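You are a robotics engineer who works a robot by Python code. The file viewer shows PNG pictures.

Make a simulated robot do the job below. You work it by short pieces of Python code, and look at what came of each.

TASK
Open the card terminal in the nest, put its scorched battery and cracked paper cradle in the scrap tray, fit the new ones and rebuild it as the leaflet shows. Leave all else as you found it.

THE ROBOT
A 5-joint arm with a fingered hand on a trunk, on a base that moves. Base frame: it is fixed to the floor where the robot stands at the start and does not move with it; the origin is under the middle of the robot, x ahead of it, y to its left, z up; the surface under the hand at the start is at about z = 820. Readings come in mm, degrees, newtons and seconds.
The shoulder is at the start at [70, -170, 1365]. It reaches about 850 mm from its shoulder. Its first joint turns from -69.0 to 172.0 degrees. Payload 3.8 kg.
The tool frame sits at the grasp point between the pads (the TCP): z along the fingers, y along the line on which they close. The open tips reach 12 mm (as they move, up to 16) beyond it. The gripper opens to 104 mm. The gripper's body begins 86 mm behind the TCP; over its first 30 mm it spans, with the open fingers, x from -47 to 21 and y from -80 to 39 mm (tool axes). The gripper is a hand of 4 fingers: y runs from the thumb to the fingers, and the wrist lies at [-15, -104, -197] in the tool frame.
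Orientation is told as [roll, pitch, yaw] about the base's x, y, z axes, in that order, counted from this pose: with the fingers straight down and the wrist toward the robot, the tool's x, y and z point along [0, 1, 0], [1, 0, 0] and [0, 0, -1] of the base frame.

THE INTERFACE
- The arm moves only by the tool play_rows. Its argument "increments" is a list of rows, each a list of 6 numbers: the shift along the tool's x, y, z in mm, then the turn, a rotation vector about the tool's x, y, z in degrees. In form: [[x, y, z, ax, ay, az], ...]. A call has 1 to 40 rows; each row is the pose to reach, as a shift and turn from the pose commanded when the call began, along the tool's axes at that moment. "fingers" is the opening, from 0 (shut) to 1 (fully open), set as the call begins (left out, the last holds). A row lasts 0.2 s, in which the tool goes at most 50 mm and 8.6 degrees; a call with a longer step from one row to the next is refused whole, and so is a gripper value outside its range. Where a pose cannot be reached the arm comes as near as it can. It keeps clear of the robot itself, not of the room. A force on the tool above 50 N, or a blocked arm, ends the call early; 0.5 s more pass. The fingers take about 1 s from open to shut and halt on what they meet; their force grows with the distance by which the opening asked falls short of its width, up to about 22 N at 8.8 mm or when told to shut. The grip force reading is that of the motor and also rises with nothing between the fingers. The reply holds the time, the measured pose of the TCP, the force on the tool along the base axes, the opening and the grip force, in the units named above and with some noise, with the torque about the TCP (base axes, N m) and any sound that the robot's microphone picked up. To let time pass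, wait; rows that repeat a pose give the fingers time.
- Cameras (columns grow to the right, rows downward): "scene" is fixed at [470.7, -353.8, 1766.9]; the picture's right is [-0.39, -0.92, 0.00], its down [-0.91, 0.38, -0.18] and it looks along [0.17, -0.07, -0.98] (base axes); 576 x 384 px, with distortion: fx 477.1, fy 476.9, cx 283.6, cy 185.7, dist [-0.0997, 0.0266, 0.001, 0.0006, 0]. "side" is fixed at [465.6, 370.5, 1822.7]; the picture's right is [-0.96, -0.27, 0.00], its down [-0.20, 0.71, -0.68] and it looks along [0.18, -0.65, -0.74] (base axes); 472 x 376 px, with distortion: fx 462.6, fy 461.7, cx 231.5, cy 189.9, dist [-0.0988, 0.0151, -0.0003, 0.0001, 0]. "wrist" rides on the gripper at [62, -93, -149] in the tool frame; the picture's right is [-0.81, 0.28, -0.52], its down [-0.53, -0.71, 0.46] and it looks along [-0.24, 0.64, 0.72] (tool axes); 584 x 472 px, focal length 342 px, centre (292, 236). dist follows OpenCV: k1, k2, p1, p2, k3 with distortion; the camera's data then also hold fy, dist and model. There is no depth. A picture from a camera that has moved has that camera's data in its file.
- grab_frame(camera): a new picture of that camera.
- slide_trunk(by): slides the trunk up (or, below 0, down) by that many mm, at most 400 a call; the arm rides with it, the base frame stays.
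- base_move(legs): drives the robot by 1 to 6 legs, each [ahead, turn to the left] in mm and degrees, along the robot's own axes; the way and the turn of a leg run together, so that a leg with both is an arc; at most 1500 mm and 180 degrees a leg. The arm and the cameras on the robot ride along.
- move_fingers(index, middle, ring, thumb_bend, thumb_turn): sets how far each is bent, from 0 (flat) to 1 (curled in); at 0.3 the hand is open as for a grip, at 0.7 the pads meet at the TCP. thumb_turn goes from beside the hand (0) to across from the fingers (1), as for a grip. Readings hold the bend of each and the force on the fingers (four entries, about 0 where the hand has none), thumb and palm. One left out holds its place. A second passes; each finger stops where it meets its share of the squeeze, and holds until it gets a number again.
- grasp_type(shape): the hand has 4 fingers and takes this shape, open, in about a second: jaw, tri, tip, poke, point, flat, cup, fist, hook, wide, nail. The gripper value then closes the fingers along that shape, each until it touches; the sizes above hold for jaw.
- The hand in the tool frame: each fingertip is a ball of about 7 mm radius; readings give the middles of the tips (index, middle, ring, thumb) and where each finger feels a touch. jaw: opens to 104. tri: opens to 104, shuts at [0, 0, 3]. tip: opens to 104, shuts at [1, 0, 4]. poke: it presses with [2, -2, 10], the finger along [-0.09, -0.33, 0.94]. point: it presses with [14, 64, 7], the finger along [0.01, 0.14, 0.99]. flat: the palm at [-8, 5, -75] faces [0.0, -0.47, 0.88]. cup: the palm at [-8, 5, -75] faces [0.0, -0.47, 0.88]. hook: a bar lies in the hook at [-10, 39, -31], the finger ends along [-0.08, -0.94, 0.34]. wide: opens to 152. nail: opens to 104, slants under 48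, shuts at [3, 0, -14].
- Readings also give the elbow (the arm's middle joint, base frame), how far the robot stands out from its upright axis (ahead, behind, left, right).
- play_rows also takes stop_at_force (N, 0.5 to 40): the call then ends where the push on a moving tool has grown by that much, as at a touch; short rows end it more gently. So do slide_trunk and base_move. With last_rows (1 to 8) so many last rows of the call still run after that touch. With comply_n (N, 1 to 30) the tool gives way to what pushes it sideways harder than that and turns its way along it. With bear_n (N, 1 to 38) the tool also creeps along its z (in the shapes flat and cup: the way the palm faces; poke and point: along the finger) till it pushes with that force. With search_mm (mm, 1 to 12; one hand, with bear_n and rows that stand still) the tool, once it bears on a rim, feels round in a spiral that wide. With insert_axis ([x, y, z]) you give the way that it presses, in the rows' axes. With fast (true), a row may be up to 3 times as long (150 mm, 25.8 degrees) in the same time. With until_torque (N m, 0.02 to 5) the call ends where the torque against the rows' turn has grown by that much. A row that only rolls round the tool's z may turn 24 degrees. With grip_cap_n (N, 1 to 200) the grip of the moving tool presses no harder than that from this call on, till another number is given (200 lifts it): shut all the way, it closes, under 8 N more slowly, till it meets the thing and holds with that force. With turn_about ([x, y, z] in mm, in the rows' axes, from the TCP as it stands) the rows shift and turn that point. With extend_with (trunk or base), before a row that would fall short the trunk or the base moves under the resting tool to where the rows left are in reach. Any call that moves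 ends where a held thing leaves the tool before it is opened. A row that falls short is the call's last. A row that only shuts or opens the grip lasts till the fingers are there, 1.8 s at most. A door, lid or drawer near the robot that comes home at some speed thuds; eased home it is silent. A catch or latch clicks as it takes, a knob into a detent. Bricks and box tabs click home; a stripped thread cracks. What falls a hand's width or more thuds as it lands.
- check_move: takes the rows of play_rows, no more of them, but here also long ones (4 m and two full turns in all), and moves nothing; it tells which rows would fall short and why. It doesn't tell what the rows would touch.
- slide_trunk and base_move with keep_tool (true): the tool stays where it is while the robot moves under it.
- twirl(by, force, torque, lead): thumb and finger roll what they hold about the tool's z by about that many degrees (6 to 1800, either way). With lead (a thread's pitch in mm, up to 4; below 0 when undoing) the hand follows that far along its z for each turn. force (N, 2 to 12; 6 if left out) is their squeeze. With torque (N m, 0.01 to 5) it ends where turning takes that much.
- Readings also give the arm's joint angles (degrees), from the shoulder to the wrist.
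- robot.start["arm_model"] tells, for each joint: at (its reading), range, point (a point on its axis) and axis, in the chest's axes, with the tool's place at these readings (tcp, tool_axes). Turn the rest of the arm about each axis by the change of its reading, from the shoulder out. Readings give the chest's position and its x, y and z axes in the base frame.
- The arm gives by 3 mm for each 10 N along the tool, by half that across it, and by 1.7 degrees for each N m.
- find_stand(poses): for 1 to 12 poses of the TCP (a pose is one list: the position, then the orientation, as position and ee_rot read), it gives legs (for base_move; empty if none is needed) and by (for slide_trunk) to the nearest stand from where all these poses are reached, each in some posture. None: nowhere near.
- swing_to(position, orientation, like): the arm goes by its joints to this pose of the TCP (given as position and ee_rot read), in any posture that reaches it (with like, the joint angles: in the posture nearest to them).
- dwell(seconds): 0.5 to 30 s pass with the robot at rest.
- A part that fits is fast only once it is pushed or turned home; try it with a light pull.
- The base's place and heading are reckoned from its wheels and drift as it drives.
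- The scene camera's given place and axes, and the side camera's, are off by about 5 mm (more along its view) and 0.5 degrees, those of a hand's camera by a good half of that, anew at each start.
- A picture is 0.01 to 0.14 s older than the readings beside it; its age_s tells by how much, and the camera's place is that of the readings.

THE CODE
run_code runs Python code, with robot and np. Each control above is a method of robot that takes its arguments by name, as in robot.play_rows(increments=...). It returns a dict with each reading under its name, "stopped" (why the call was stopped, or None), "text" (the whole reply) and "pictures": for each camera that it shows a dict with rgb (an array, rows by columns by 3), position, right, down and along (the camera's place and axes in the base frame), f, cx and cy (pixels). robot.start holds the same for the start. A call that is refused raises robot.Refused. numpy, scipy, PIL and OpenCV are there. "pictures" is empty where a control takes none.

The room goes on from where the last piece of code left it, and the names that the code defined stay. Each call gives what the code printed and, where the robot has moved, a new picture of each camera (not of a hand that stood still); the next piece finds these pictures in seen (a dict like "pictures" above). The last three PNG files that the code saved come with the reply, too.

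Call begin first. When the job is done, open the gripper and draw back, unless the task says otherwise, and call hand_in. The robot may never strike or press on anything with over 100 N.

Request:
begin()

```text
The code runs in /workdir/runs/start0.
time: 0.0
position: [408.0, -643.3, 1007.6]
ee_rot: [0.0, 0.1, 0.1]
contact_force: [-0.2, -0.5, 0.1]
moment: [0.0, 0.0, 0.03]
width: 103.6
finger_force: 0.1
shape: jaw
bend: [0.3, 0.3, 0.3, 0.3, 0.97]
finger forces: [0.1, 0.0, 0.1, 0.0, 0.0, 0.0]
fingertips: [[6.8, 57.9, 3.3], [-11.2, 59.5, 4.8], [-28.7, 59.1, -0.1], [0.9, -59.6, 2.1]]
joint angles: [-53.0, 100.6, 0.0, 62.6, 0.0, 27.4, 100.6]
elbow: [139.9, -502.8, 1379.7]
trunk travel left (down, up): [-817.0, 123.0]
robot x, y, heading: [2.6, -1.9, 0.0]
stands out: [485.0, 272.0, 309.0, 707.0]
chest position: [-1.1, -0.3, 1365.2]
chest axes: [[1.0, 0.0, 0.0], [0.0, 1.0, 0.0003], [0.0, -0.0003, 1.0]]
at 0 s; pictures: scene, wrist, side
```

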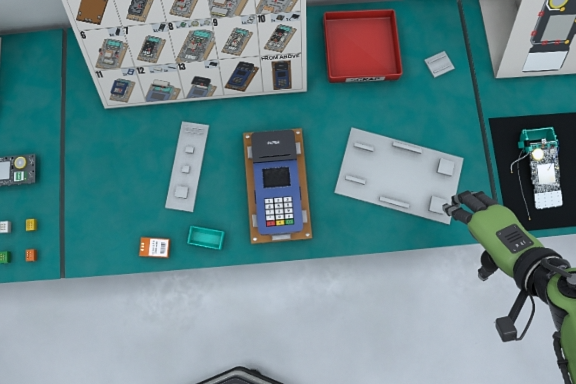

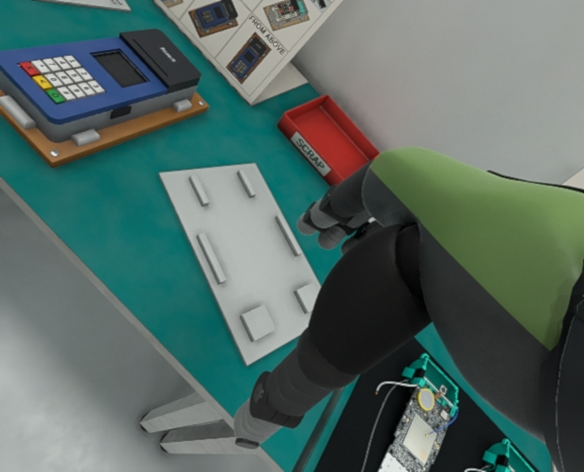

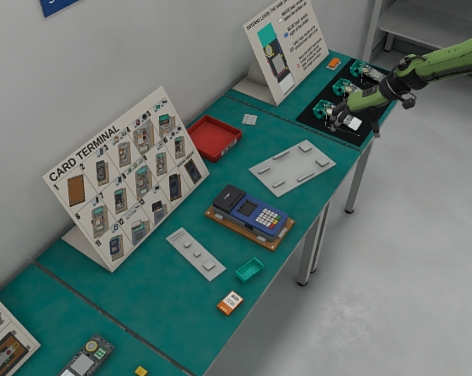

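```python
import cv2, json
from PIL import Image
st=robot.start
print({k:v for k,v in st.items() if k not in('pictures','text')})
for n,p in st['pictures'].items():
    print(n,{k:v for k,v in p.items() if k!='rgb'})
def save(img,name,s=1,box=None):
    if box is not None:
        x0,y0,x1,y1=box; img=img[y0:y1,x0:x1]
    if s!=1: img=cv2.resize(img,None,fx=s,fy=s,interpolation=cv2.INTER_CUBIC)
    Image.fromarray(img).save(name)
save(st['pictures']['scene']['rgb'],'a.png',2.5)
save(st['pictures']['side']['rgb'],'b.png',3)
save(st['pictures']['wrist']['rgb'],'c.png',2)
```

```text
{'stopped': None, 'time': 0.0, 'position': [408.0, -643.3, 1007.6], 'ee_rot': [0.0, 0.1, 0.1], 'contact_force': [-0.2, -0.5, 0.1], 'moment': [0.0, 0.0, 0.03], 'width': 103.6, 'finger_force': 0.1, 'shape': 'jaw', 'bend': [0.3, 0.3, 0.3, 0.3, 0.97], 'finger forces': [0.1, 0.0, 0.1, 0.0, 0.0, 0.0], 'fingertips': [[6.8, 57.9, 3.3], [-11.2, 59.5, 4.8], [-28.7, 59.1, -0.1], [0.9, -59.6, 2.1]], 'joint angles': [-53.0, 100.6, 0.0, 62.6, 0.0, 27.4, 100.6], 'elbow': [139.9, -502.8, 1379.7], 'trunk travel left (down, up)': [-817.0, 123.0], 'robot x, y, heading': [2.6, -1.9, 0.0], 'stands out': [485.0, 272.0, 309.0, 707.0], 'chest position': [-1.1, -0.3, 1365.2], 'chest axes': [[1.0, 0.0, 0.0], [0.0, 1.0, 0.0003], [0.0, -0.0003, 1.0]], 'arm_model': {'at': [-53.0, 100.6, 0.0, 62.61, 0.0, 27.39, 100.6], 'range': [[-66.0, 170.0], [-23.0, 147.0], [0.0, 0.0], [2.0, 144.0], [0.0, 0.0], [-115.0, 115.0], [-172.0, 172.0]], 'point': [[70.0, -100.0, 0.1], [70.0, -169.1, 0.1], [84.9, -269.3, 11.4], [137.7, -502.9, 14.1], [187.9, -569.8, -31.7], [304.0, -657.0, -158.6], [337.1, -657.0, -202.5]], 'axis': [[0.0, -1.0, 0.0003], [-0.6018, 0.0003, 0.7986], [0.0, 0.0, 0.0], [0.785, 0.1841, 0.5915], [0.0, 0.0, 0.0], [0.785,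 0.1841, 0.5915], [0.6018, -0.0002, -0.7986]], 'slides': [False, False, False, False, False, False, False], 'tcp': [408.4, -642.0, -355.8], 'tool_axes': [[0.0, 1.0, -0.0003], [1.0, 0.0, 0.0], [0.0, -0.0003, -1.0]]}}
scene {'position': array([ 470.7, -353.8, 1766.9]), 'right': array([-0.3871, -0.922 ,  0.    ]), 'down': array([-0.9067,  0.3807, -0.1817]), 'along': array([ 0.1676, -0.0704, -0.9833]), 'f': 477.1, 'cx': 283.6, 'cy': 185.7, 'fy': 476.9, 'dist': array([-0.0997,  0.0266,  0.001 ,  0.0006,  0.    ]), 'model': 'radial', 'age_s': 0.029}
wrist {'position': array([ 316. , -581.8, 1157.1]), 'right': array([ 0.2742, -0.8104,  0.5176]), 'down': array([-0.7141, -0.5322, -0.4549]), 'along': array([ 0.6442, -0.2449, -0.7246]), 'f': 342.2, 'cx': 292.0, 'cy': 236.0, 'age_s': 0.043}
side {'position': array([ 465.6,  370.5, 1822.7]), 'right': array([-0.9639, -0.2662,  0.    ]), 'down': array([-0.1958,  0.709 , -0.6775]), 'along': array([ 0.1803, -0.653 , -0.7356]), 'f': 462.6, 'cx': 231.5, 'cy': 189.9, 'fy': 461.7, 'dist': array([-0.0988,  0.0151, -0.0003,  0.0001,  0.    ]), 'model': 'radial', 'age_s': 0.013}
at 0 s; pictures: a.png, b.png, c.png
```

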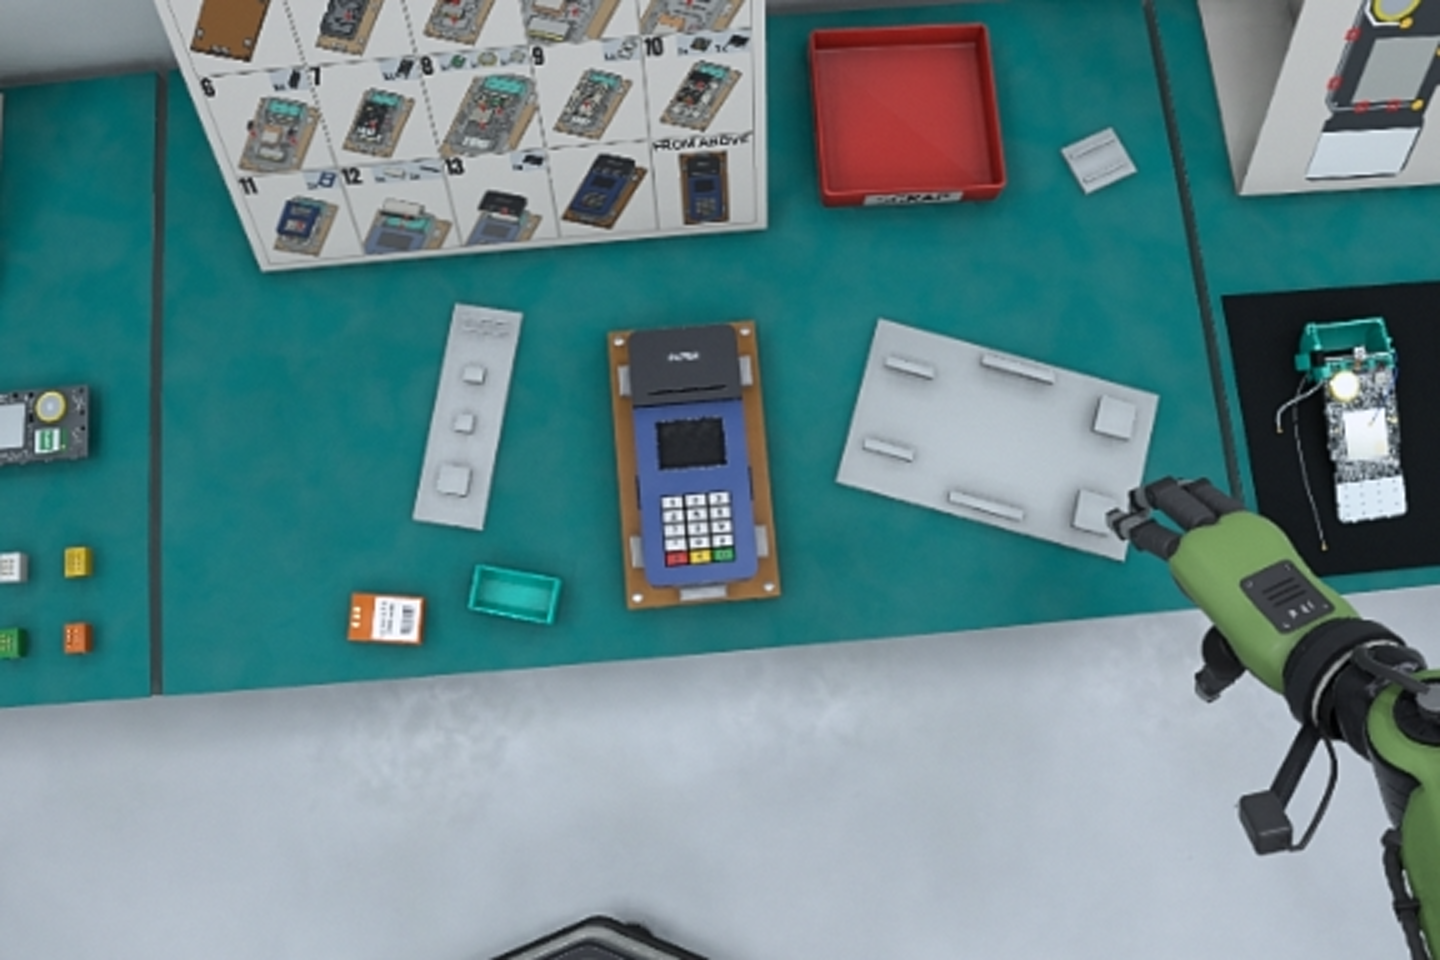

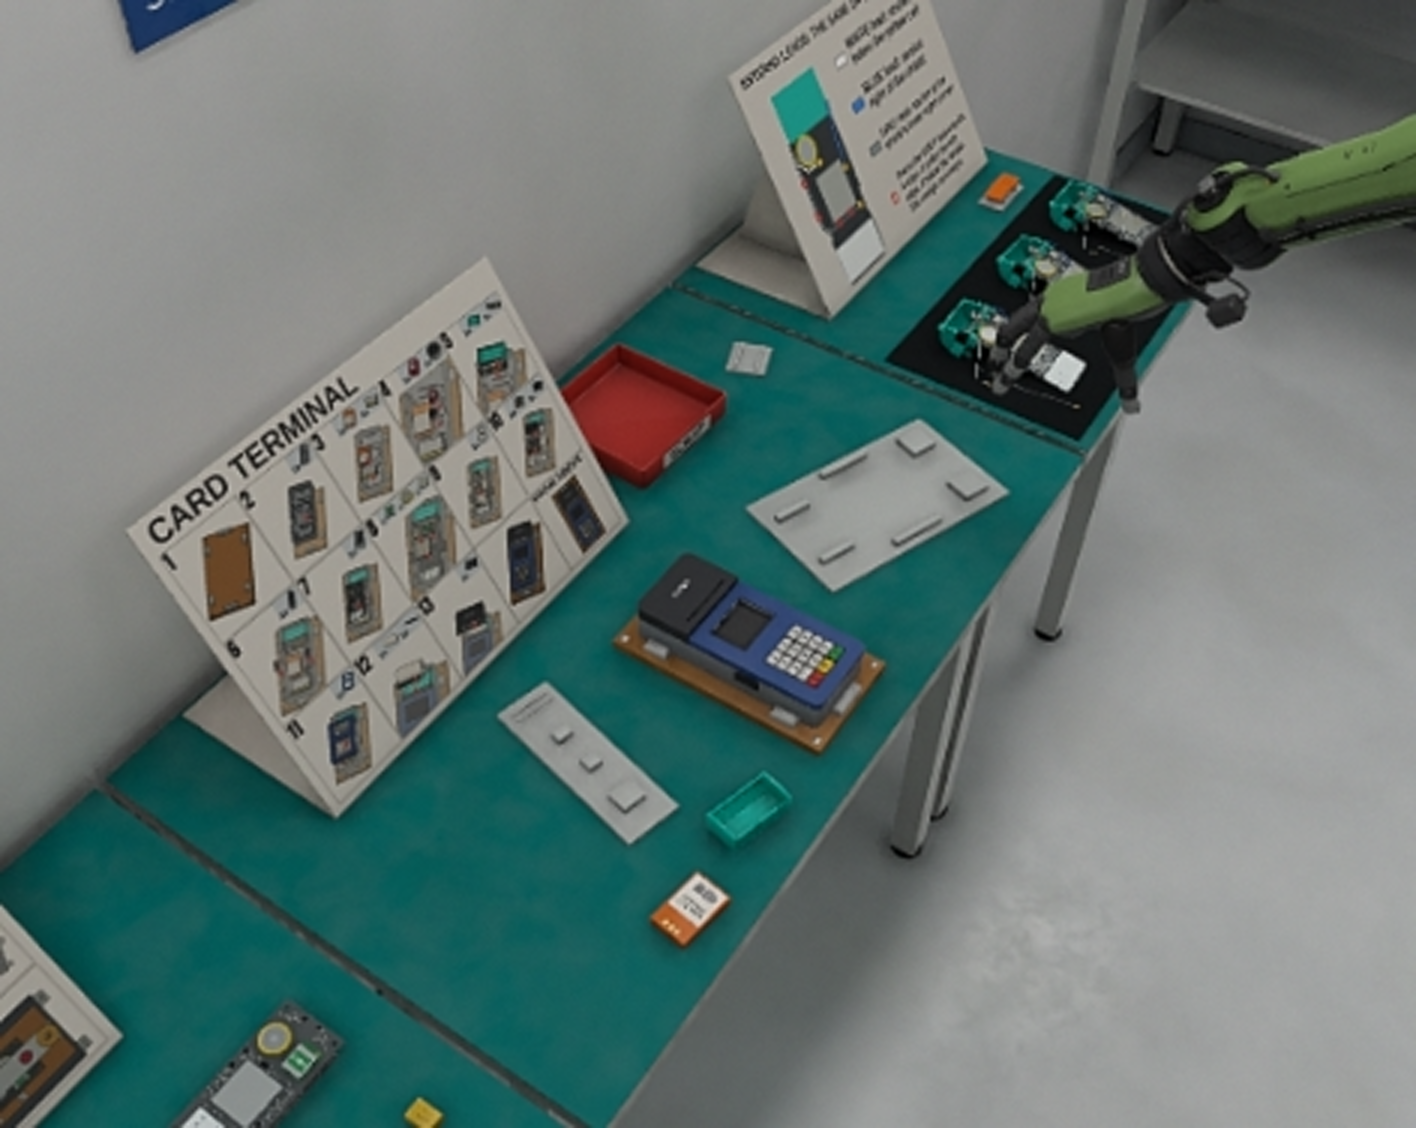

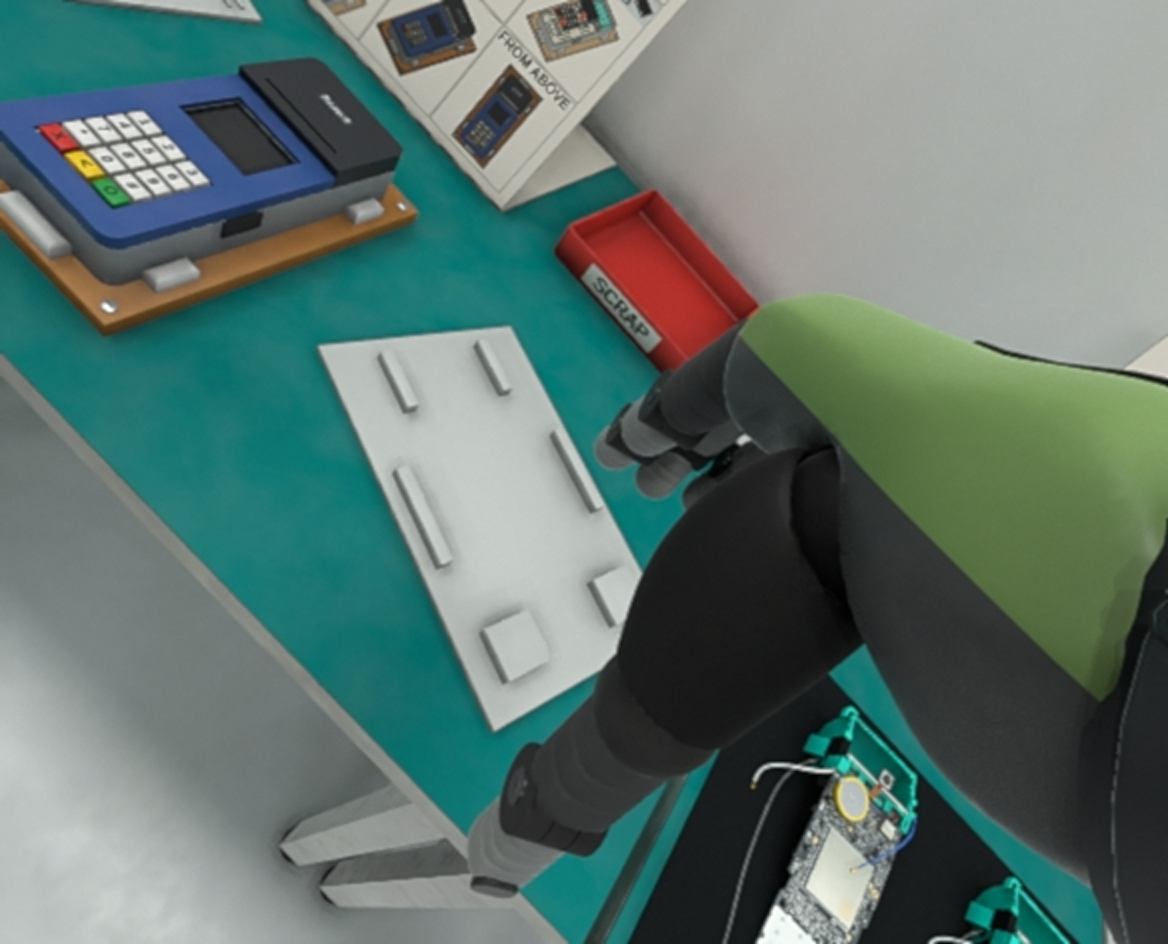

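```python
from scipy.spatial.transform import Rotation as Rot
from scipy.optimize import least_squares
np.set_printoptions(precision=2,suppress=True,linewidth=160)
def camK(p):
    K=np.array([[p['f'],0,p['cx']],[0,p.get('fy',p['f']),p['cy']],[0,0,1.]])
    d=np.array(p.get('dist',np.zeros(5)),float)
    return K,d
def camR(p):
    M=np.array([p['right'],p['down'],p['along']],float).T
    u,s,vt=np.linalg.svd(M); return u@vt
def ray(p,uv):
    K,d=camK(p)
    n=cv2.undistortPoints(np.array(uv,float).reshape(-1,1,2),K,d).reshape(-1,2)
    v=np.c_[n,np.ones(len(n))]@camR(p).T
    return v/np.linalg.norm(v,axis=1,keepdims=True)
def bp(p,uv,z):
    v=ray(p,uv); o=np.array(p['position'],float)
    t=(z-o[2])/v[:,2]
    r=o+v*t[:,None]
    return r[0] if np.ndim(uv)==1 else r
def proj(p,P):
    K,d=camK(p)
    Pc=(np.array(P,float).reshape(-1,3)-p['position'])@camR(p)
    r=cv2.projectPoints(Pc,np.zeros(3),np.zeros(3),K,d)[0].reshape(-1,2)
    return r[0] if np.ndim(P)==1 else r
def tri(obs):
    A=np.zeros((3,3));b=np.zeros(3)
    for p,uv in obs:
        v=ray(p,uv)[0];M=np.eye(3)-np.outer(v,v);A+=M;b+=M@p['position']
    X=np.linalg.solve(A,b)
    return X,[np.round(proj(p,X)-uv,1) for p,uv in obs]
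S0=st['pictures']['scene'];D0=st['pictures']['side'];W0=st['pictures']['wrist']
def u(x,y,s): return ((x+.5)/s-.5,(y+.5)/s-.5)
print('nest FR screw',tri([(S0,u(769,587,2.5)),(D0,u(874,664,3)),(W0,u(108,306,2))]))
print('nest BR screw',tri([(S0,u(745,331,2.5)),(W0,u(403,206,2))]))
print('nest FL screw',tri([(S0,u(637,597,2.5)),(D0,u(817,741,3))]))
print('nest BL screw',tri([(S0,u(619,342,2.5)),(D0,u(626,638,3))]))
print('plate corner',tri([(S0,u(836,482,2.5)),(D0,u(834,590,3)),(W0,u(319,346,2))]))
print('plate corner',tri([(S0,u(879,319,2.5)),(D0,u(747,511,3)),(W0,u(511,327,2))]))
print('leaflet BL',tri([(S0,u(263,270,2.5)),(D0,u(338,816,3))]))
print('leaflet BR',tri([(S0,u(767,228,2.5)),(D0,u(629,521,3)),(W0,u(503,209,2))]))
for n,uv in dict(edgeL=(157,695),edgeR=(1190,610),batt=(386,618),cradle=(515,594),tray=(905,115),small=(1099,160),strip=(468,420),backL=(160,73)).items():
    print(n,bp(S0,u(*uv,2.5),820))
```

```text
nest FR screw (array([ 521.04, -431.09,  838.97]), [array([ 2.9, -0.7]), array([-0.8,  0.9]), array([-4. , -2.8])])
nest BR screw (array([ 724.13, -493.77,  826.54]), [array([ 1., -1.]), array([-2.2, -0.5])])
nest FL screw (array([ 551.99, -328.11,  851.36]), [array([0.3, 0.7]), array([-0.5, -0.2])])
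nest BL screw (array([ 743.14, -390.95,  856.44]), [array([0.4, 0.9]), array([-0.7, -0.3])])
plate corner (array([ 575.26, -513.7 ,  834.13]), [array([3.4, 0.2]), array([-0.9,  1. ]), array([-1.9, -3. ])])
plate corner (array([ 684.02, -600.47,  830.76]), [array([3. , 1.2]), array([-1.4,  0.4]), array([-1.1, -2. ])])
leaflet BL (array([ 914.59, -145.73,  855.57]), [array([0.3, 0.8]), array([-0.6, -0.3])])
leaflet BR (array([ 791.76, -548.71,  833.44]), [array([3.8, 0.6]), array([-1.1,  1.4]), array([-0.3, -3.2])])
edgeL [630.94  57.85 820.  ]
edgeR [ 373.87 -731.11  820.  ]
batt [ 617.69 -136.11  820.  ]
cradle [ 595.86 -238.54  820.  ]
tray [ 850.61 -696.26  820.  ]
small [ 749.11 -834.85  820.  ]
strip [ 743.02 -253.98  820.  ]
backL [1149.29 -107.7   820.  ]
at 0 s; pictures: none, as the robot has not moved
```

```python
AM=st['arm_model']
Q0=np.array(AM['at']);PT=np.array(AM['point']);AX=np.array(AM['axis']);RNG=np.array(AM['range'])
JI=[0,1,3,5,6]
R0=np.array([[0,1,0],[1,0,0],[0,0,-1.]]).T   # tool axes as columns at zero rot
T0=np.array(AM['tcp']);RT0=np.array(AM['tool_axes']).T
def rv(a,deg): return Rot.from_rotvec(np.array(a)/np.linalg.norm(a)*np.radians(deg)).as_matrix()
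def fk(q5,full=False):
    R=np.eye(3);t=np.zeros(3);pts=[]
    for k,i in enumerate(JI):
        pts.append(R@PT[i]+t)
        Ri=rv(AX[i],q5[k]-Q0[i]);ti=PT[i]-Ri@PT[i]
        t=R@ti+t;R=R@Ri
    if full: return R@T0+t,R@RT0,pts
    return R@T0+t,R@RT0
def e2R(e): return Rot.from_euler('xyz',e,degrees=True).as_matrix()@R0
def R2e(R): return Rot.from_matrix(R@R0.T).as_euler('xyz',degrees=True)
def Rz(d): return rv([0,0,1],d)
def ik(P,R,base=(0,0,0),q0=None,z0=1365,multi=True,zr=(548,1488)):
    B=Rz(base[2]);Pl=B.T@(np.array(P,float)-[base[0],base[1],0]);Rl=B.T@R
    lo=np.r_[RNG[JI,0],zr[0]];hi=np.r_[RNG[JI,1],zr[1]]
    def f(x):
        p,r=fk(x[:5]);return np.r_[p+[0,0,x[5]]-Pl,Rot.from_matrix(r@Rl.T).as_rotvec()*300]
    starts=[np.r_[Q0[JI] if q0 is None else q0,z0]]
    if multi: starts+=[np.array(s,float) for s in ([0,30,80,0,0,1300],[30,60,80,20,60,1200],[-30,80,80,-30,80,1200],[60,20,40,30,0,1400],[0,10,90,-60,-20,1300])]
    sols=[]
    for s in starts:
        r=least_squares(f,np.clip(s,lo+.01,hi-.01),bounds=(lo,hi),x_scale=[1,1,1,1,1,8],max_nfev=60)
        e=np.linalg.norm(r.fun)
        if e<0.5 and not any(np.abs(r.x-x).max()<2 for x in sols): sols.append(r.x)
    return sols
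print(fk(Q0[JI]))
import time
t=time.time()
for P in ([640,-400,880],):
  for yaw in (-60,-40,-17,0,20,45,73,90,110):
    print(P,yaw,ik(P,e2R([0,0,yaw])))
print(time.time()-t)
```

```text
(array([ 408.4, -642. , -355.8]), array([[ 0.,  1.,  0.],
       [ 1.,  0., -0.],
       [-0.,  0., -1.]]))
[640, -400, 880] -60 []
[640, -400, 880] -40 [array([  35.92,   22.85,   72.9 ,  -78.37,   31.53, 1242.52])]
[640, -400, 880] -17 []
[640, -400, 880] 0 [array([ -52.97,  145.52,   76.53,   13.5 ,  145.53, 1099.6 ])]
[640, -400, 880] 20 []
[640, -400, 880] 45 []
[640, -400, 880] 73 []
[640, -400, 880] 90 []
[640, -400, 880] 110 []
2.3429925441741943
at 0 s; pictures: none, as the robot has not moved
```

```python
# sample joint space for tool-down poses: solve by sweeping
def ik2(P,R,**k):
    return ik(P,R,**k)
rows=[]
for yaw in (-60,-45,-30,-15,0,15,30,45,60,75,90,120):
    print('yaw',yaw)
    for y in (-650,-500,-350,-200,-50,100):
        s=''
        for x in (400,500,600,700):
            so=ik([x,y,870],e2R([0,0,yaw]))
            s+=' | '+(';'.join(','.join('%d'%v for v in q) for q in so) if so else '-').ljust(28)
        if s.replace('|','').replace('-','').strip(): print('  y',y,s)
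```

```text
yaw -60
  y -650  | -                            | -                            | 64,40,18,-54,27,1192         | -                           
  y -500  | -4,34,74,-53,67,1456         | 12,31,68,-61,58,1396         | 37,32,70,-85,45,1200         | -                           
  y -350  | 0,33,130,-112,65,1217        | -                            | -                            | -                           
yaw -45
  y -500  | -                            | -                            | 41,25,21,-33,32,1411         | -                           
  y -350  | -11,31,119,-84,58,1314       | 11,26,110,-95,46,1243        | -                            | -                           
yaw -30
  y -650  | -61,103,72,0,128,1271        | -                            | -                            | -                           
  y -500  | -63,109,102,-30,134,1300     | -                            | -                            | -                           
  y -350  | -13,24,96,-52,42,1439        | 4,19,79,-52,34,1436          | 22,17,70,-59,28,1367         | -                           
yaw -15
  y -650  | -55,99,67,13,111,1252        | -58,115,56,23,128,1159       | -                            | -                           
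  y -500  | -55,100,99,-18,112,1293      | -59,121,89,-9,133,1238       | -63,136,71,5,148,1176        | -                           
  y -350  | -59,120,126,-46,132,1253     | -65,142,108,-33,155,1257     | -                            | -                           
yaw 0
  y -650  | -52,99,60,29,99,1226         | -52,116,47,42,116,1096       | -                            | -                           
  y -500  | -52,97,94,-4,97,1290         | -52,116,86,3,116,1210        | -52,132,68,21,132,1099       | -                           
  y -350  | -52,109,123,-33,109,1250     | -52,132,111,-21,132,1203     | -52,146,92,-2,146,1139       | -                           
yaw 15
  y -650  | -52,101,53,46,89,1187        | -                            | -                            | -                           
  y -500  | -52,98,88,10,86,1281         | -49,115,81,18,103,1184       | -45,134,57,45,122,990        | -                           
  y -350  | -51,106,118,-18,94,1256      | -47,127,108,-6,115,1178      | -41,143,89,16,132,1050       | -                           
  y -50  | -13,-13,97,-49,-22,1451      | 4,-10,78,-47,-17,1461        | 21,-9,65,-51,-14,1407        | 44,-9,63,-71,-10,1226       
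yaw 30
  y -650  | -51,106,42,65,82,1126;-46,118,7,102,95,887 | -                            | -                            | -                           
  y -500  | -53,101,82,24,77,1265        | -47,116,74,35,93,1149        | -                            | -                           
  y -350  | -51,106,112,-4,82,1256       | -43,125,103,8,102,1156       | -                            | -                           
  y -200  | -37,136,140,-24,114,1127     | -                            | -                            | -                           
  y -50  | 0,-20,136,-105,-35,1208      | -                            | -                            | -                           
  y 100  | -                            | -                            | -                            | 58,-19,19,-43,-16,1288      
yaw 45
  y -500  | -54,105,77,38,68,1244        | -46,120,66,53,85,1098        | -                            | -                           
  y -350  | -52,110,107,9,73,1250        | -41,126,97,24,92,1126        | -                            | -                           
  y -200  | -35,133,135,-9,100,1123      | -                            | -                            | -                           
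yaw 60
  y -500  | -56,110,71,51,59,1221        | -42,126,52,78,80,985;-39,129,47,84,83,938 | -                            | -                           
  y -350  | -52,114,102,22,65,1239       | -38,129,91,41,84,1079        | -                            | -                           
  y -200  | -32,134,130,6,90,1106        | -                            | -                            | -                           
yaw 75
  y -500  | -59,115,66,63,50,1200        | -                            | -                            | -                           
  y -350  | -54,120,97,34,56,1226        | -                            | -                            | -                           
  y -200  | -26,138,124,25,84,1056       | -                            | -                            | -                           
yaw 90
  y -500  | -63,120,60,73,39,1188        | -                            | -                            | -                           
  y -350  | -56,125,93,44,47,1217        | -                            | -                            | -                           
yaw 120
at 0 s; pictures: none, as the robot has not moved
```

```python
def leaf(x):
    o=np.array([x[0],x[1],824]);a=Rz(x[2])@[0,-1,0];up=Rz(x[2])@[np.cos(np.radians(x[3])),0,np.sin(np.radians(x[3]))]
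    return o,a,up,x[4],x[5]
def f(x):
    o,a,up,w,h=leaf(x)
    C=np.array([o,o+a*w,o+a*w+up*h,o+up*h])
    return np.r_[(proj(D0,C)-[u(338,816,3),u(629,521,3),u(486,258,3),u(128,528,3)]).ravel(),(proj(S0,C[:2])-[u(263,270,2.5),u(767,228,2.5)]).ravel(),proj(W0,C[1])-u(503,209,2)]
r=least_squares(f,[914,-145,-17,60,420,300]);print(r.x,r.fun)
LF=r.x
def rect(p,o,a,b,w,h,s):
    # o top-left, a right, b down
    xs,ys=np.meshgrid((np.arange(int(w*s))+.5)/s,(np.arange(int(h*s))+.5)/s)
    P=o+xs[...,None]*a+ys[...,None]*b
    K,d=camK(p);Pc=(P.reshape(-1,3)-p['position'])@camR(p)
    x=Pc[:,0]/Pc[:,2];y=Pc[:,1]/Pc[:,2];r2=x*x+y*y
    k=1+d[0]*r2+d[1]*r2*r2+d[4]*r2**3
    xd=x*k+2*d[2]*x*y+d[3]*(r2+2*x*x);yd=y*k+d[2]*(r2+2*y*y)+2*d[3]*x*y
    U=(K[0,0]*xd+K[0,2]).reshape(xs.shape).astype(np.float32);V=(K[1,1]*yd+K[1,2]).reshape(xs.shape).astype(np.float32)
    U[Pc[:,2].reshape(xs.shape)<1]=-10
    return cv2.remap(p['rgb'],U,V,cv2.INTER_CUBIC)
o,a,up,w,h=leaf(LF)
save(rect(D0,o+up*h,a,-up,w,h,3),'a.png')
```

```text
[ 928.08 -149.74  -18.1    64.5   420.48  311.16] [-2.35  3.92 -2.71  3.12  0.62 -1.36 -1.11  1.73  5.54 -0.45  2.79 -0.24 -1.2  -0.13]
at 0 s; pictures: a.png
```

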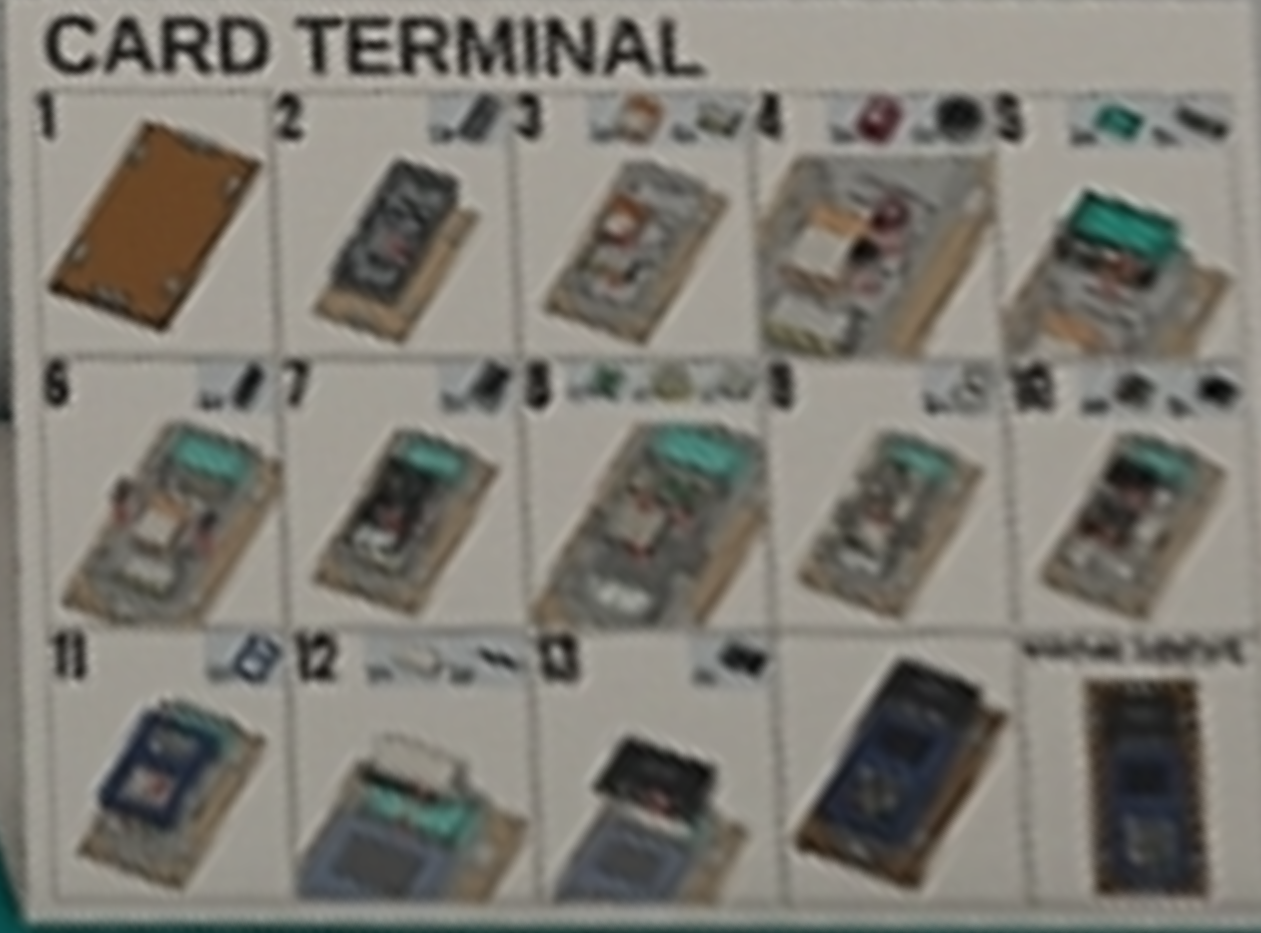

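```python
ims=[]
for sh in ('fist','tip','nail','tri'):
    r=robot.grasp_type(shape=sh)
    g=robot.grab_frame(camera='wrist')
    print(sh,r['fingertips'],r['bend'],r['width'])
    ims.append(g['pictures']['wrist']['rgb'])
print(r['text']); print(g['text'])
save(np.vstack([np.hstack(ims[:2]),np.hstack(ims[2:])]),'a.png')
```

```text
fist [[6.0, -6.3, -54.1], [-10.6, -8.4, -50.8], [-24.5, -10.0, -59.5], [21.0, 20.5, -19.8]] [0.98, 0.96, 0.98, 0.87, 0.63] 0.0
tip [[0.7, 54.5, 4.0], [-8.6, -3.6, -48.2], [-25.5, -7.7, -56.1], [4.0, -54.9, 2.8]] [0.33, 0.94, 0.96, 0.34, 0.95] 94.2
nail [[0.3, 57.6, 2.0], [-8.4, -3.9, -48.0], [-25.5, -7.7, -56.1], [0.0, -59.5, 1.8]] [0.3, 0.93, 0.95, 0.33, 0.97] 103.4
tri [[8.5, 58.6, 3.9], [-9.3, 53.6, 3.1], [-25.5, -7.7, -56.1], [0.0, -59.5, 1.8]] [0.31, 0.35, 0.95, 0.3, 0.97] 98.5
time: 4.5
position: [407.9, -643.3, 1007.6]
ee_rot: [0.0, 0.1, 0.1]
contact_force: [-0.4, 0.2, -0.2]
moment: [-0.03, 0.0, 0.01]
width: 98.5
finger_force: 0.1
shape: tri
bend: [0.31, 0.35, 0.95, 0.3, 0.97]
finger forces: [0.1, 0.0, 0.1, 0.0, 0.1, 0.0]
fingertips: [[8.5, 58.6, 3.9], [-9.3, 53.6, 3.1], [-25.5, -7.7, -56.1], [0.0, -59.5, 1.8]]
joint angles: [-53.0, 100.6, 0.0, 62.6, 0.0, 27.4, 100.6]
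elbow: [139.3, -505.2, 1378.6]
trunk travel left (down, up): [-817.0, 123.0]
robot x, y, heading: [2.6, -1.9, 0.0]
stands out: [483.0, 272.0, 309.0, 707.0]
chest position: [-1.1, -0.3, 1365.2]
chest axes: [[1.0, 0.0, 0.0], [0.0, 1.0, 0.0003], [0.0, -0.0003, 1.0]]
taken
at 4 s; pictures: scene, wrist, side, a.png
```

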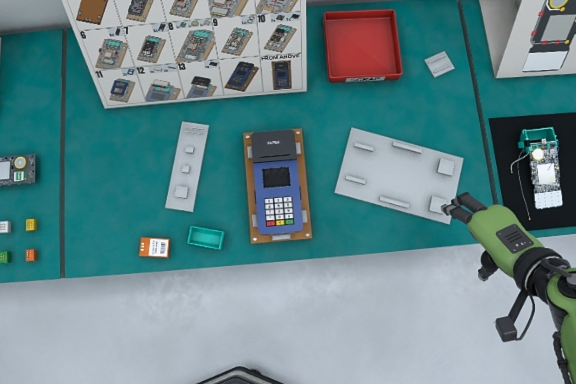

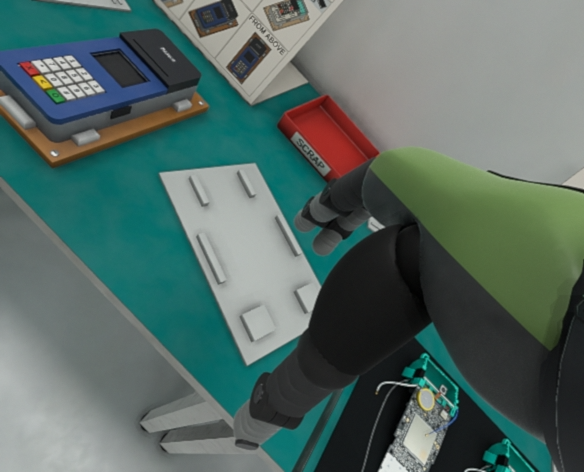

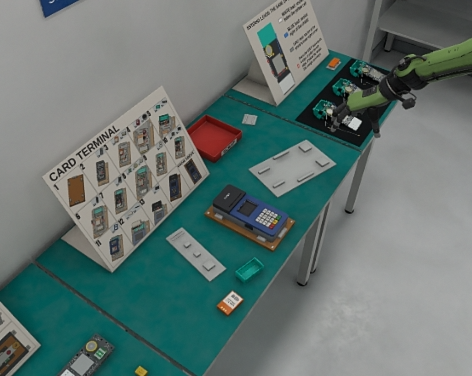

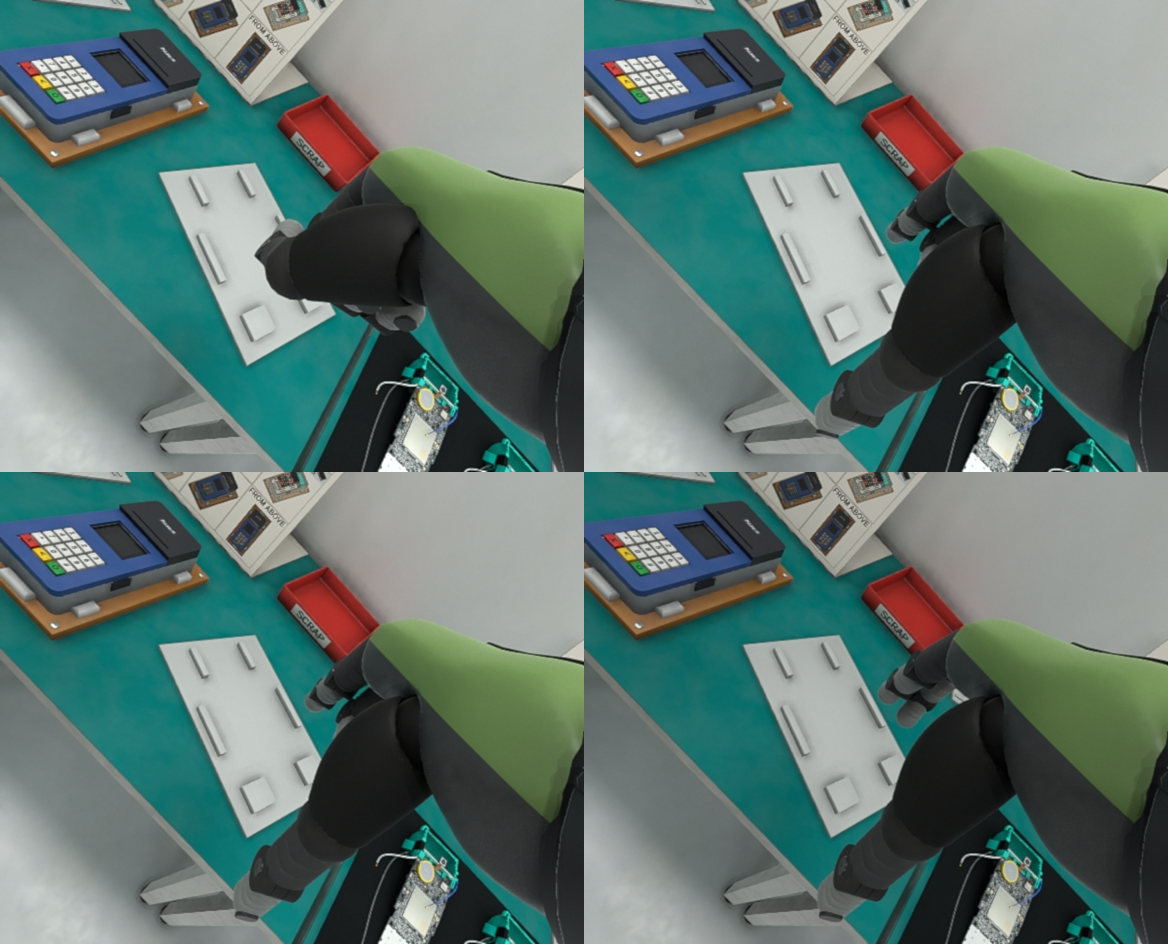

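```python
CUR={'r':r}
def upd(r):
    CUR['r']=r;return r
def pose(r=None):
    r=r or CUR['r'];return np.array(r['position'],float),e2R(r['ee_rot'])
def q5(r=None):
    r=r or CUR['r'];return np.array(r['joint angles'])[JI]
def relrow(P,R,P0,R0_):
    return np.r_[R0_.T@(P-P0),Rot.from_matrix(R0_.T@R).as_rotvec(degrees=True)]
P,R=pose()
for d in ([0,0,-30],[0,0,-60],[0,0,-120],[0,0,60],[30,0,0],[80,0,0],[0,100,0],[100,200,0]):
    rows=[list(relrow(P+np.array(d)*k/4,R,P,R)) for k in range(1,5)]
    c=robot.check_move(increments=rows);print(d,ik(P+d,R,multi=False),c['text'])
print(c.keys())
print(robot.find_stand(poses=[[635,-411,880,0,0,73],[635,-411,880,0,0,-17]]))
```

```text
[0, 0, -30] [array([ -53.09,  100.68,   62.2 ,   27.87,  100.61, 1332.44])] would fall short: row 1, 2, 3, 4 (row 1: the arm can't take that pose from this posture; short by 6.0 mm and 0.0 degrees; the last pose is in reach with the trunk moved by -500.0 mm; with extend_with the robot looks for a place from which the rows are in reach)
fingertips at the last pose, as now bent (base frame): [[468.0, -633.0, 976.0], [462.0, -651.0, 975.0], [402.0, -667.0, 1035.0], [349.0, -642.0, 977.0]]
[0, 0, -60] [array([ -53.09,  100.68,   62.2 ,   27.87,  100.61, 1302.44])] would fall short: row 1, 2, 3, 4 (row 1: the arm can't take that pose from this posture; short by 13.0 mm and 0.0 degrees; no clear posture reaches the last pose from here; with extend_with the robot looks for a place from which the rows are in reach)
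fingertips at the last pose, as now bent (base frame): [[468.0, -633.0, 946.0], [462.0, -651.0, 945.0], [402.0, -667.0, 1005.0], [349.0, -642.0, 947.0]]
[0, 0, -120] [array([ -53.09,  100.68,   62.2 ,   27.87,  100.61, 1242.44])] would fall short: row 1, 2, 3, 4 (row 1: the arm can't take that pose from this posture; short by 28.0 mm and 0.0 degrees; no clear posture reaches the last pose from here; with extend_with the robot looks for a place from which the rows are in reach)
fingertips at the last pose, as now bent (base frame): [[468.0, -633.0, 886.0], [462.0, -651.0, 885.0], [402.0, -667.0, 945.0], [349.0, -642.0, 887.0]]
[0, 0, 60] [array([ -53.09,  100.68,   62.2 ,   27.87,  100.61, 1422.44])] would fall short: row 1, 2, 3, 4 (row 1: the arm can't take that pose from this posture; short by 13.0 mm and 0.0 degrees; no clear posture reaches the last pose from here; with extend_with the robot looks for a place from which the rows are in reach)
fingertips at the last pose, as now bent (base frame): [[467.0, -633.0, 1066.0], [461.0, -651.0, 1065.0], [401.0, -667.0, 1125.0], [348.0, -642.0, 1067.0]]
[30, 0, 0] [array([ -53.08,  105.4 ,   59.84,   30.24,  105.33, 1331.47])] would fall short: row 1, 2, 3, 4 (row 1: the arm can't take that pose from this posture; short by 6.0 mm and 0.0 degrees; the last pose is in reach with the trunk moved by -450.0 mm; with extend_with the robot looks for a place from which the rows are in reach)
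fingertips at the last pose, as now bent (base frame): [[497.0, -633.0, 1006.0], [491.0, -651.0, 1005.0], [431.0, -667.0, 1065.0], [378.0, -642.0, 1007.0]]
[80, 0, 0] [array([ -53.07,  113.6 ,   52.94,   37.14,  113.53, 1266.51])] would fall short: row 1, 2, 3, 4 (row 1: the arm can't take that pose from this posture; short by 18.0 mm and 0.0 degrees; the last pose is in reach with the trunk moved by -100.0 mm; with extend_with the robot looks for a place from which the rows are in reach)
fingertips at the last pose, as now bent (base frame): [[547.0, -633.0, 1006.0], [541.0, -651.0, 1005.0], [481.0, -667.0, 1065.0], [428.0, -642.0, 1007.0]]
[0, 100, 0] [array([ -53.09,   98.77,   84.97,    5.11,   98.7 , 1416.06])] would fall short: row 1, 2, 3, 4 (row 1: the arm can't take that pose from this posture; short by 23.0 mm and 0.0 degrees; no clear posture reaches the last pose from here; with extend_with the robot looks for a place from which the rows are in reach)
fingertips at the last pose, as now bent (base frame): [[468.0, -533.0, 1006.0], [462.0, -551.0, 1005.0], [402.0, -567.0, 1065.0], [349.0, -542.0, 1007.0]]
[100, 200, 0] [array([ -53.05,  122.04,   95.61,   -5.52,  121.97, 1347.38])] would fall short: row 1, 2, 3, 4 (row 1: the arm can't take that pose from this posture; short by 47.0 mm and 0.0 degrees; no clear posture reaches the last pose from here; with extend_with the robot looks for a place from which the rows are in reach)
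fingertips at the last pose, as now bent (base frame): [[568.0, -434.0, 1006.0], [562.0, -452.0, 1005.0], [502.0, -468.0, 1065.0], [449.0, -443.0, 1007.0]]
dict_keys(['stopped', 'text', 'would fall short', 'fingertips at the last pose, as now bent (base frame)', 'pictures'])
{'stopped': None, 'text': 'legs: None\nby: None', 'legs': None, 'by': None, 'pictures': {}}
at 4 s; pictures: scene, wrist, side
```

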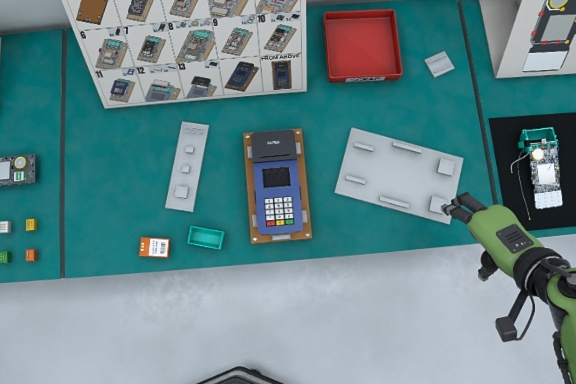

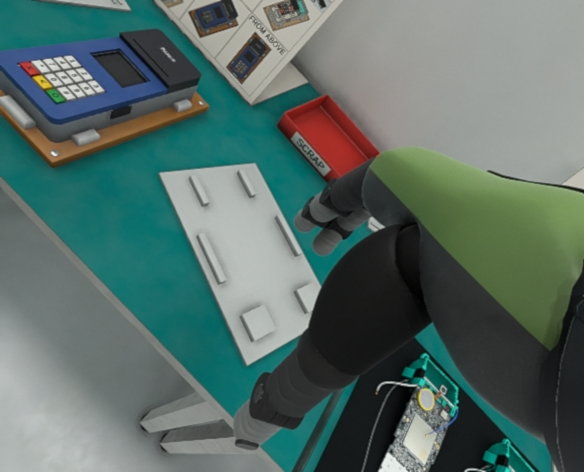

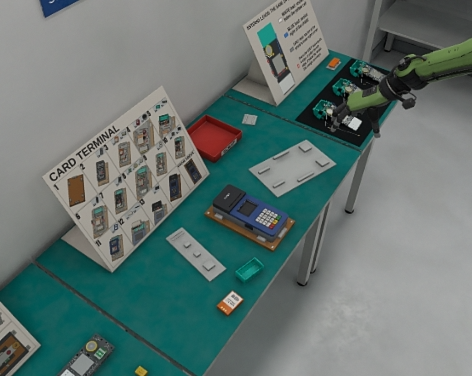

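```python
def brief(r):
    return 'P %s e %s F %s q %s chest %.1f w %.1f ff %.1f stop %s'%(r['position'],r['ee_rot'],r['contact_force'],[r['joint angles'][i] for i in JI],r['chest position'][2],r['width'],r['finger_force'],r['stopped'])
upd(robot.grasp_type(shape='fist'))
r=upd(robot.play_rows(increments=[[0,0,-5,0,0,0],[0,0,-10,0,0,0]]));print(r['text'])
r=upd(robot.play_rows(increments=[[0,0,-10,0,0,0],[0,0,-20,0,0,0]]));print(brief(r))
r=upd(robot.play_rows(increments=[[0,0,0,0,0,0]]));print(brief(r))
r=upd(robot.play_rows(increments=[[0,0,10,0,0,0],[0,0,20,0,0,0],[0,0,30,0,0,0]]));print(brief(r))
```

```text
time: 6.6
position: [408.0, -642.6, 1009.9]
ee_rot: [0.1, 0.1, 0.1]
contact_force: [0.6, -0.2, -0.3]
moment: [-0.02, -0.01, -0.01]
width: 0.0
finger_force: 0.0
shape: fist
bend: [1.0, 1.0, 1.0, 0.85, 0.84]
finger forces: [0.0, 0.0, 0.0, 0.0, 0.1, 0.1]
fingertips: [[6.0, -5.7, -57.4], [-10.6, -6.8, -56.6], [-24.6, -9.8, -62.2], [20.9, 18.3, -19.0]]
joint angles: [-53.0, 100.8, 0.0, 62.3, 0.0, 27.7, 100.8]
elbow: [140.2, -501.2, 1377.6]
out of reach, approached as far as the arm can: row 1 (row 1: the arm can't take that pose from this posture; short by 3.0 mm and 0.0 degrees)
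joints allow a turn about the tool's z of: [0.0, 0.0]
trunk travel left (down, up): [-817.0, 123.0]
robot x, y, heading: [2.6, -1.9, 0.0]
stands out: [452.0, 272.0, 309.0, 708.0]
chest position: [-1.1, -0.4, 1365.2]
chest axes: [[1.0, 0.0, 0.0], [0.0, 1.0, 0.0003], [0.0, -0.0003, 1.0]]
P [410.4, -642.7, 1011.4] e [0.2, 0.1, 0.1] F [0.2, 0.2, 0.1] q [-52.9, 100.9, 62.0, 28.3, 101.0] chest 1365.2 w 0.0 ff 0.0 stop None
P [410.4, -642.7, 1011.4] e [0.2, 0.1, 0.1] F [0.1, -0.4, 0.6] q [-52.9, 100.9, 62.0, 28.3, 101.0] chest 1365.2 w 0.0 ff 0.0 stop None
P [408.6, -644.2, 1010.7] e [0.2, 0.1, 0.1] F [0.0, 0.0, 0.2] q [-53.0, 100.8, 62.2, 28.0, 100.8] chest 1365.2 w 0.0 ff 0.1 stop None
at 8 s; pictures: scene, wrist, side
```

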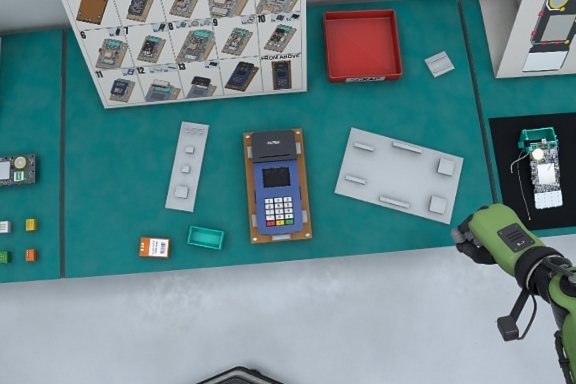

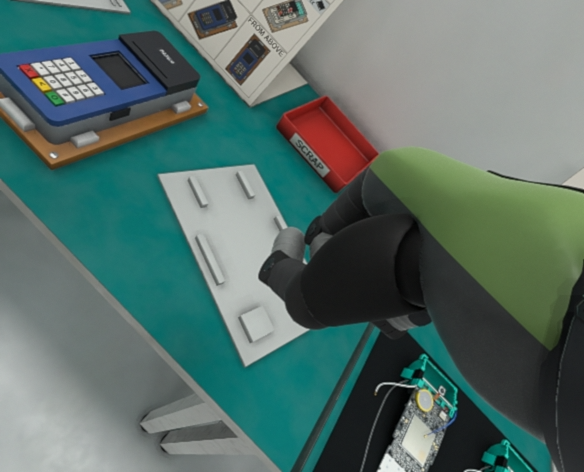

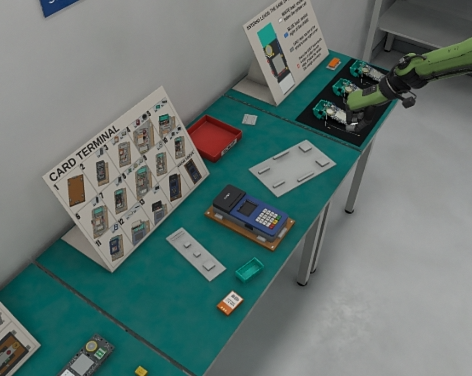

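```python
def chest(r=None):
    r=r or CUR['r'];A=np.array(r['chest axes'],float).T
    u_,s_,vt=np.linalg.svd(A);return np.array(r['chest position'],float),u_@vt
def fkw(q,C,A,full=False):
    p,r_,pts=fk(q,True)
    if full: return C+A@p,A@r_,[C+A@x for x in pts]
    return C+A@p,A@r_
CAMP=np.array([62,-93,-149.])
Pw,Rw=pose(st);CAMR=Rw.T@camR(W0);print(CAMR.T,Rw.T@(W0['position']-Pw))
HAND={'fist':[([21,19,-19],10),([12,30,-35],14),([-10,30,-35],14),([-30,28,-40],14)],
      'open':[([6,59,3],9),([-11,59,4],9),([-28,60,0],9),([0,-60,2],9),([10,60,-30],14),([-30,60,-30],14),([0,-58,-35],14)]}
BODY=[([-12,5,-75],38),([-12,-30,-105],42),([-14,-65,-145],42),([62,-93,-149],28),([40,-100,-175],25),([-15,-104,-197],50)]
def spheres(q,C,A,hand='fist'):
    P,R,pts=fkw(q,C,A,True)
    out=[(P+R@np.array(c,float),r_) for c,r_ in HAND[hand]+BODY]
    for t in np.linspace(0,1,6): out.append((pts[2]*(1-t)+pts[3]*t,55))
    for t in np.linspace(0,1,5): out.append((pts[1]*(1-t)+pts[2]*t,65))
    return out
TX=Rz(-18)@[1,0,0];TY=Rz(-18)@[0,1,0]
def dleaf(c,LFx):
    o,a,up,w,h=leaf(LFx);d=c-o;n=np.cross(a,up)
    x=d@a;y=d@up;z=d@n
    return np.linalg.norm([x-np.clip(x,0,w),y-np.clip(y,0,h),max(z,0) if z>-150 else z+150])
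pl2=bp(S0,u(1240,195,2.5),824);print('leaflet2 BL',pl2)
LF2=np.array([pl2[0],pl2[1],-18,64.5,420,311])
def clear(q,C,A,hand='fist',ztab=880):
    m=[1e9,'']
    for c,r_ in spheres(q,C,A,hand):
        dx=582-c@TX
        dt=np.hypot(max(dx,0),max(c[2]-ztab,0)) if (dx>0 or c[2]>ztab) else c[2]-ztab
        for d,nm in ((dt,'table'),(dleaf(c,LF),'leaf'),(dleaf(c,LF2),'leaf2'),(1120-c@TX,'wall')):
            if d-r_<m[0]: m=[d-r_,nm]
    return m
def qrows(qa,qb,mm=25,deg=5):
    Pa,Ra=fk(qa)
    ts=np.linspace(0,1,41);L=0;An=0;pp,rr=Pa,Ra
    for t in ts[1:]:
        p,r_=fk(qa+(qb-qa)*t);L=max(L,np.linalg.norm(p-pp)*40);An=max(An,np.degrees(Rot.from_matrix(rr.T@r_).magnitude())*40);pp,rr=p,r_
    n=int(np.ceil(max(L/mm,An/deg,np.abs(qb-qa).max()/(deg*1.5),1)))
    return [[float(v) for v in relrow(*fk(qa+(qb-qa)*k/n),Pa,Ra)] for k in range(1,n+1)]
def goq(qb,mm=25,deg=5,tol=0.6,verbose=False,**kw):
    qb=np.array(qb,float)
    for it in range(12):
        qa=q5()
        if np.abs(qa-qb).max()<tol and it>0: break
        rows=qrows(qa,qb,mm,deg)[:40]
        r=upd(robot.play_rows(increments=rows,**kw))
        if verbose: print('  ',len(rows),brief(r),[v for k,v in r.items() if k.startswith('out of')])
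        if r['stopped']: print('STOP',r['stopped']);return r
    return CUR['r']
def pathclear(qa,qb,C,A,**k):
    return min((clear(qa+(qb-qa)*t,C,A,**k) for t in np.linspace(0,1,25)),key=lambda m:m[0])
def viewik(T,n,d,C,A,uv=(140,140),q0=None,wn=1.,multi=True,hand='fist',ztab=880,cl=25):
    # camera at T+n*d, T seen at pixel uv
    dirc=np.array([(uv[0]-292)/342.2,(uv[1]-236)/342.2,1]);dirc/=np.linalg.norm(dirc)
    lo=np.r_[RNG[JI,0]+4,1000];hi=np.r_[RNG[JI,1]-4,1480]
    q0=q5() if q0 is None else q0
    def f(x):
        Cc=np.array([C[0],C[1],x[5]]);P,R=fkw(x[:5],Cc,A);c=P+R@CAMP;v=R@CAMR@dirc
        return np.r_[c+v*d-T,(v+n)*100*wn,(x[:5]-q0)*0.02,max(0,cl-clear(x[:5],Cc,A,hand,ztab)[0])*3]
    best=None
    for s in [np.r_[q0,C[2]]]+([[-50,100,80,10,100,1250],[20,20,80,-40,30,1300],[-20,60,90,0,60,1250]] if multi else []):
        r=least_squares(f,np.clip(s,lo+.01,hi-.01),bounds=(lo,hi),x_scale=[1,1,1,1,1,8],max_nfev=40)
        if best is None or r.cost<best.cost: best=r
    return best.x,best.fun
o,a,up,w,h=leaf(LF);nL=np.cross(a,up);print(nL)
C,A=chest()
for i,j in ((0,0),(4,0),(2,1),(0,2),(4,2)):
    T=o+a*(50+80*i)+up*(235-92*j)
    x,fu=viewik(T,nL,190,C+[200,0,0],A);print(i,j,x,fu[:6],clear(x[:5],np.array([200,0,x[5]]),A))
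```

```text
[[-0.81  0.27 -0.52]
 [-0.53 -0.71  0.46]
 [-0.25  0.64  0.72]] [  61.66  -92.15 -149.34]
leaflet2 BL [ 673.   -933.61  824.  ]
[-0.86  0.28  0.43]
0 0 [  34.74   -1.88   50.35  -27.76  136.72 1403.98] [-0.03 -1.11 -0.03  2.01  8.94 -0.83] [np.float64(26.74857785303646), 'leaf']
4 0 [ -44.5   141.45   72.42  -20.82   65.26 1153.26] [-1.03  0.33  0.65  0.37 -0.18  0.86] [np.float64(24.070725688410626), 'leaf']
2 1 [  18.5    25.26   76.53  -48.42   64.87 1320.68] [-1.17  0.36  0.59 -0.52 -0.59 -0.64] [np.float64(24.017099169283632), 'leaf']
0 2 [  20.94   16.84   87.91  -39.6     0.08 1226.3 ] [-20.66  -4.82  15.06   8.98  33.2   11.57] [np.float64(19.175241300044345), 'leaf']
4 2 [ -47.48  121.49   88.66  -35.04  109.17 1120.25] [ 0.   -0.01  0.    0.01  0.03 -0.01] [np.float64(24.99978899720611), 'table']
at 8 s; pictures: none, as the robot has not moved
```

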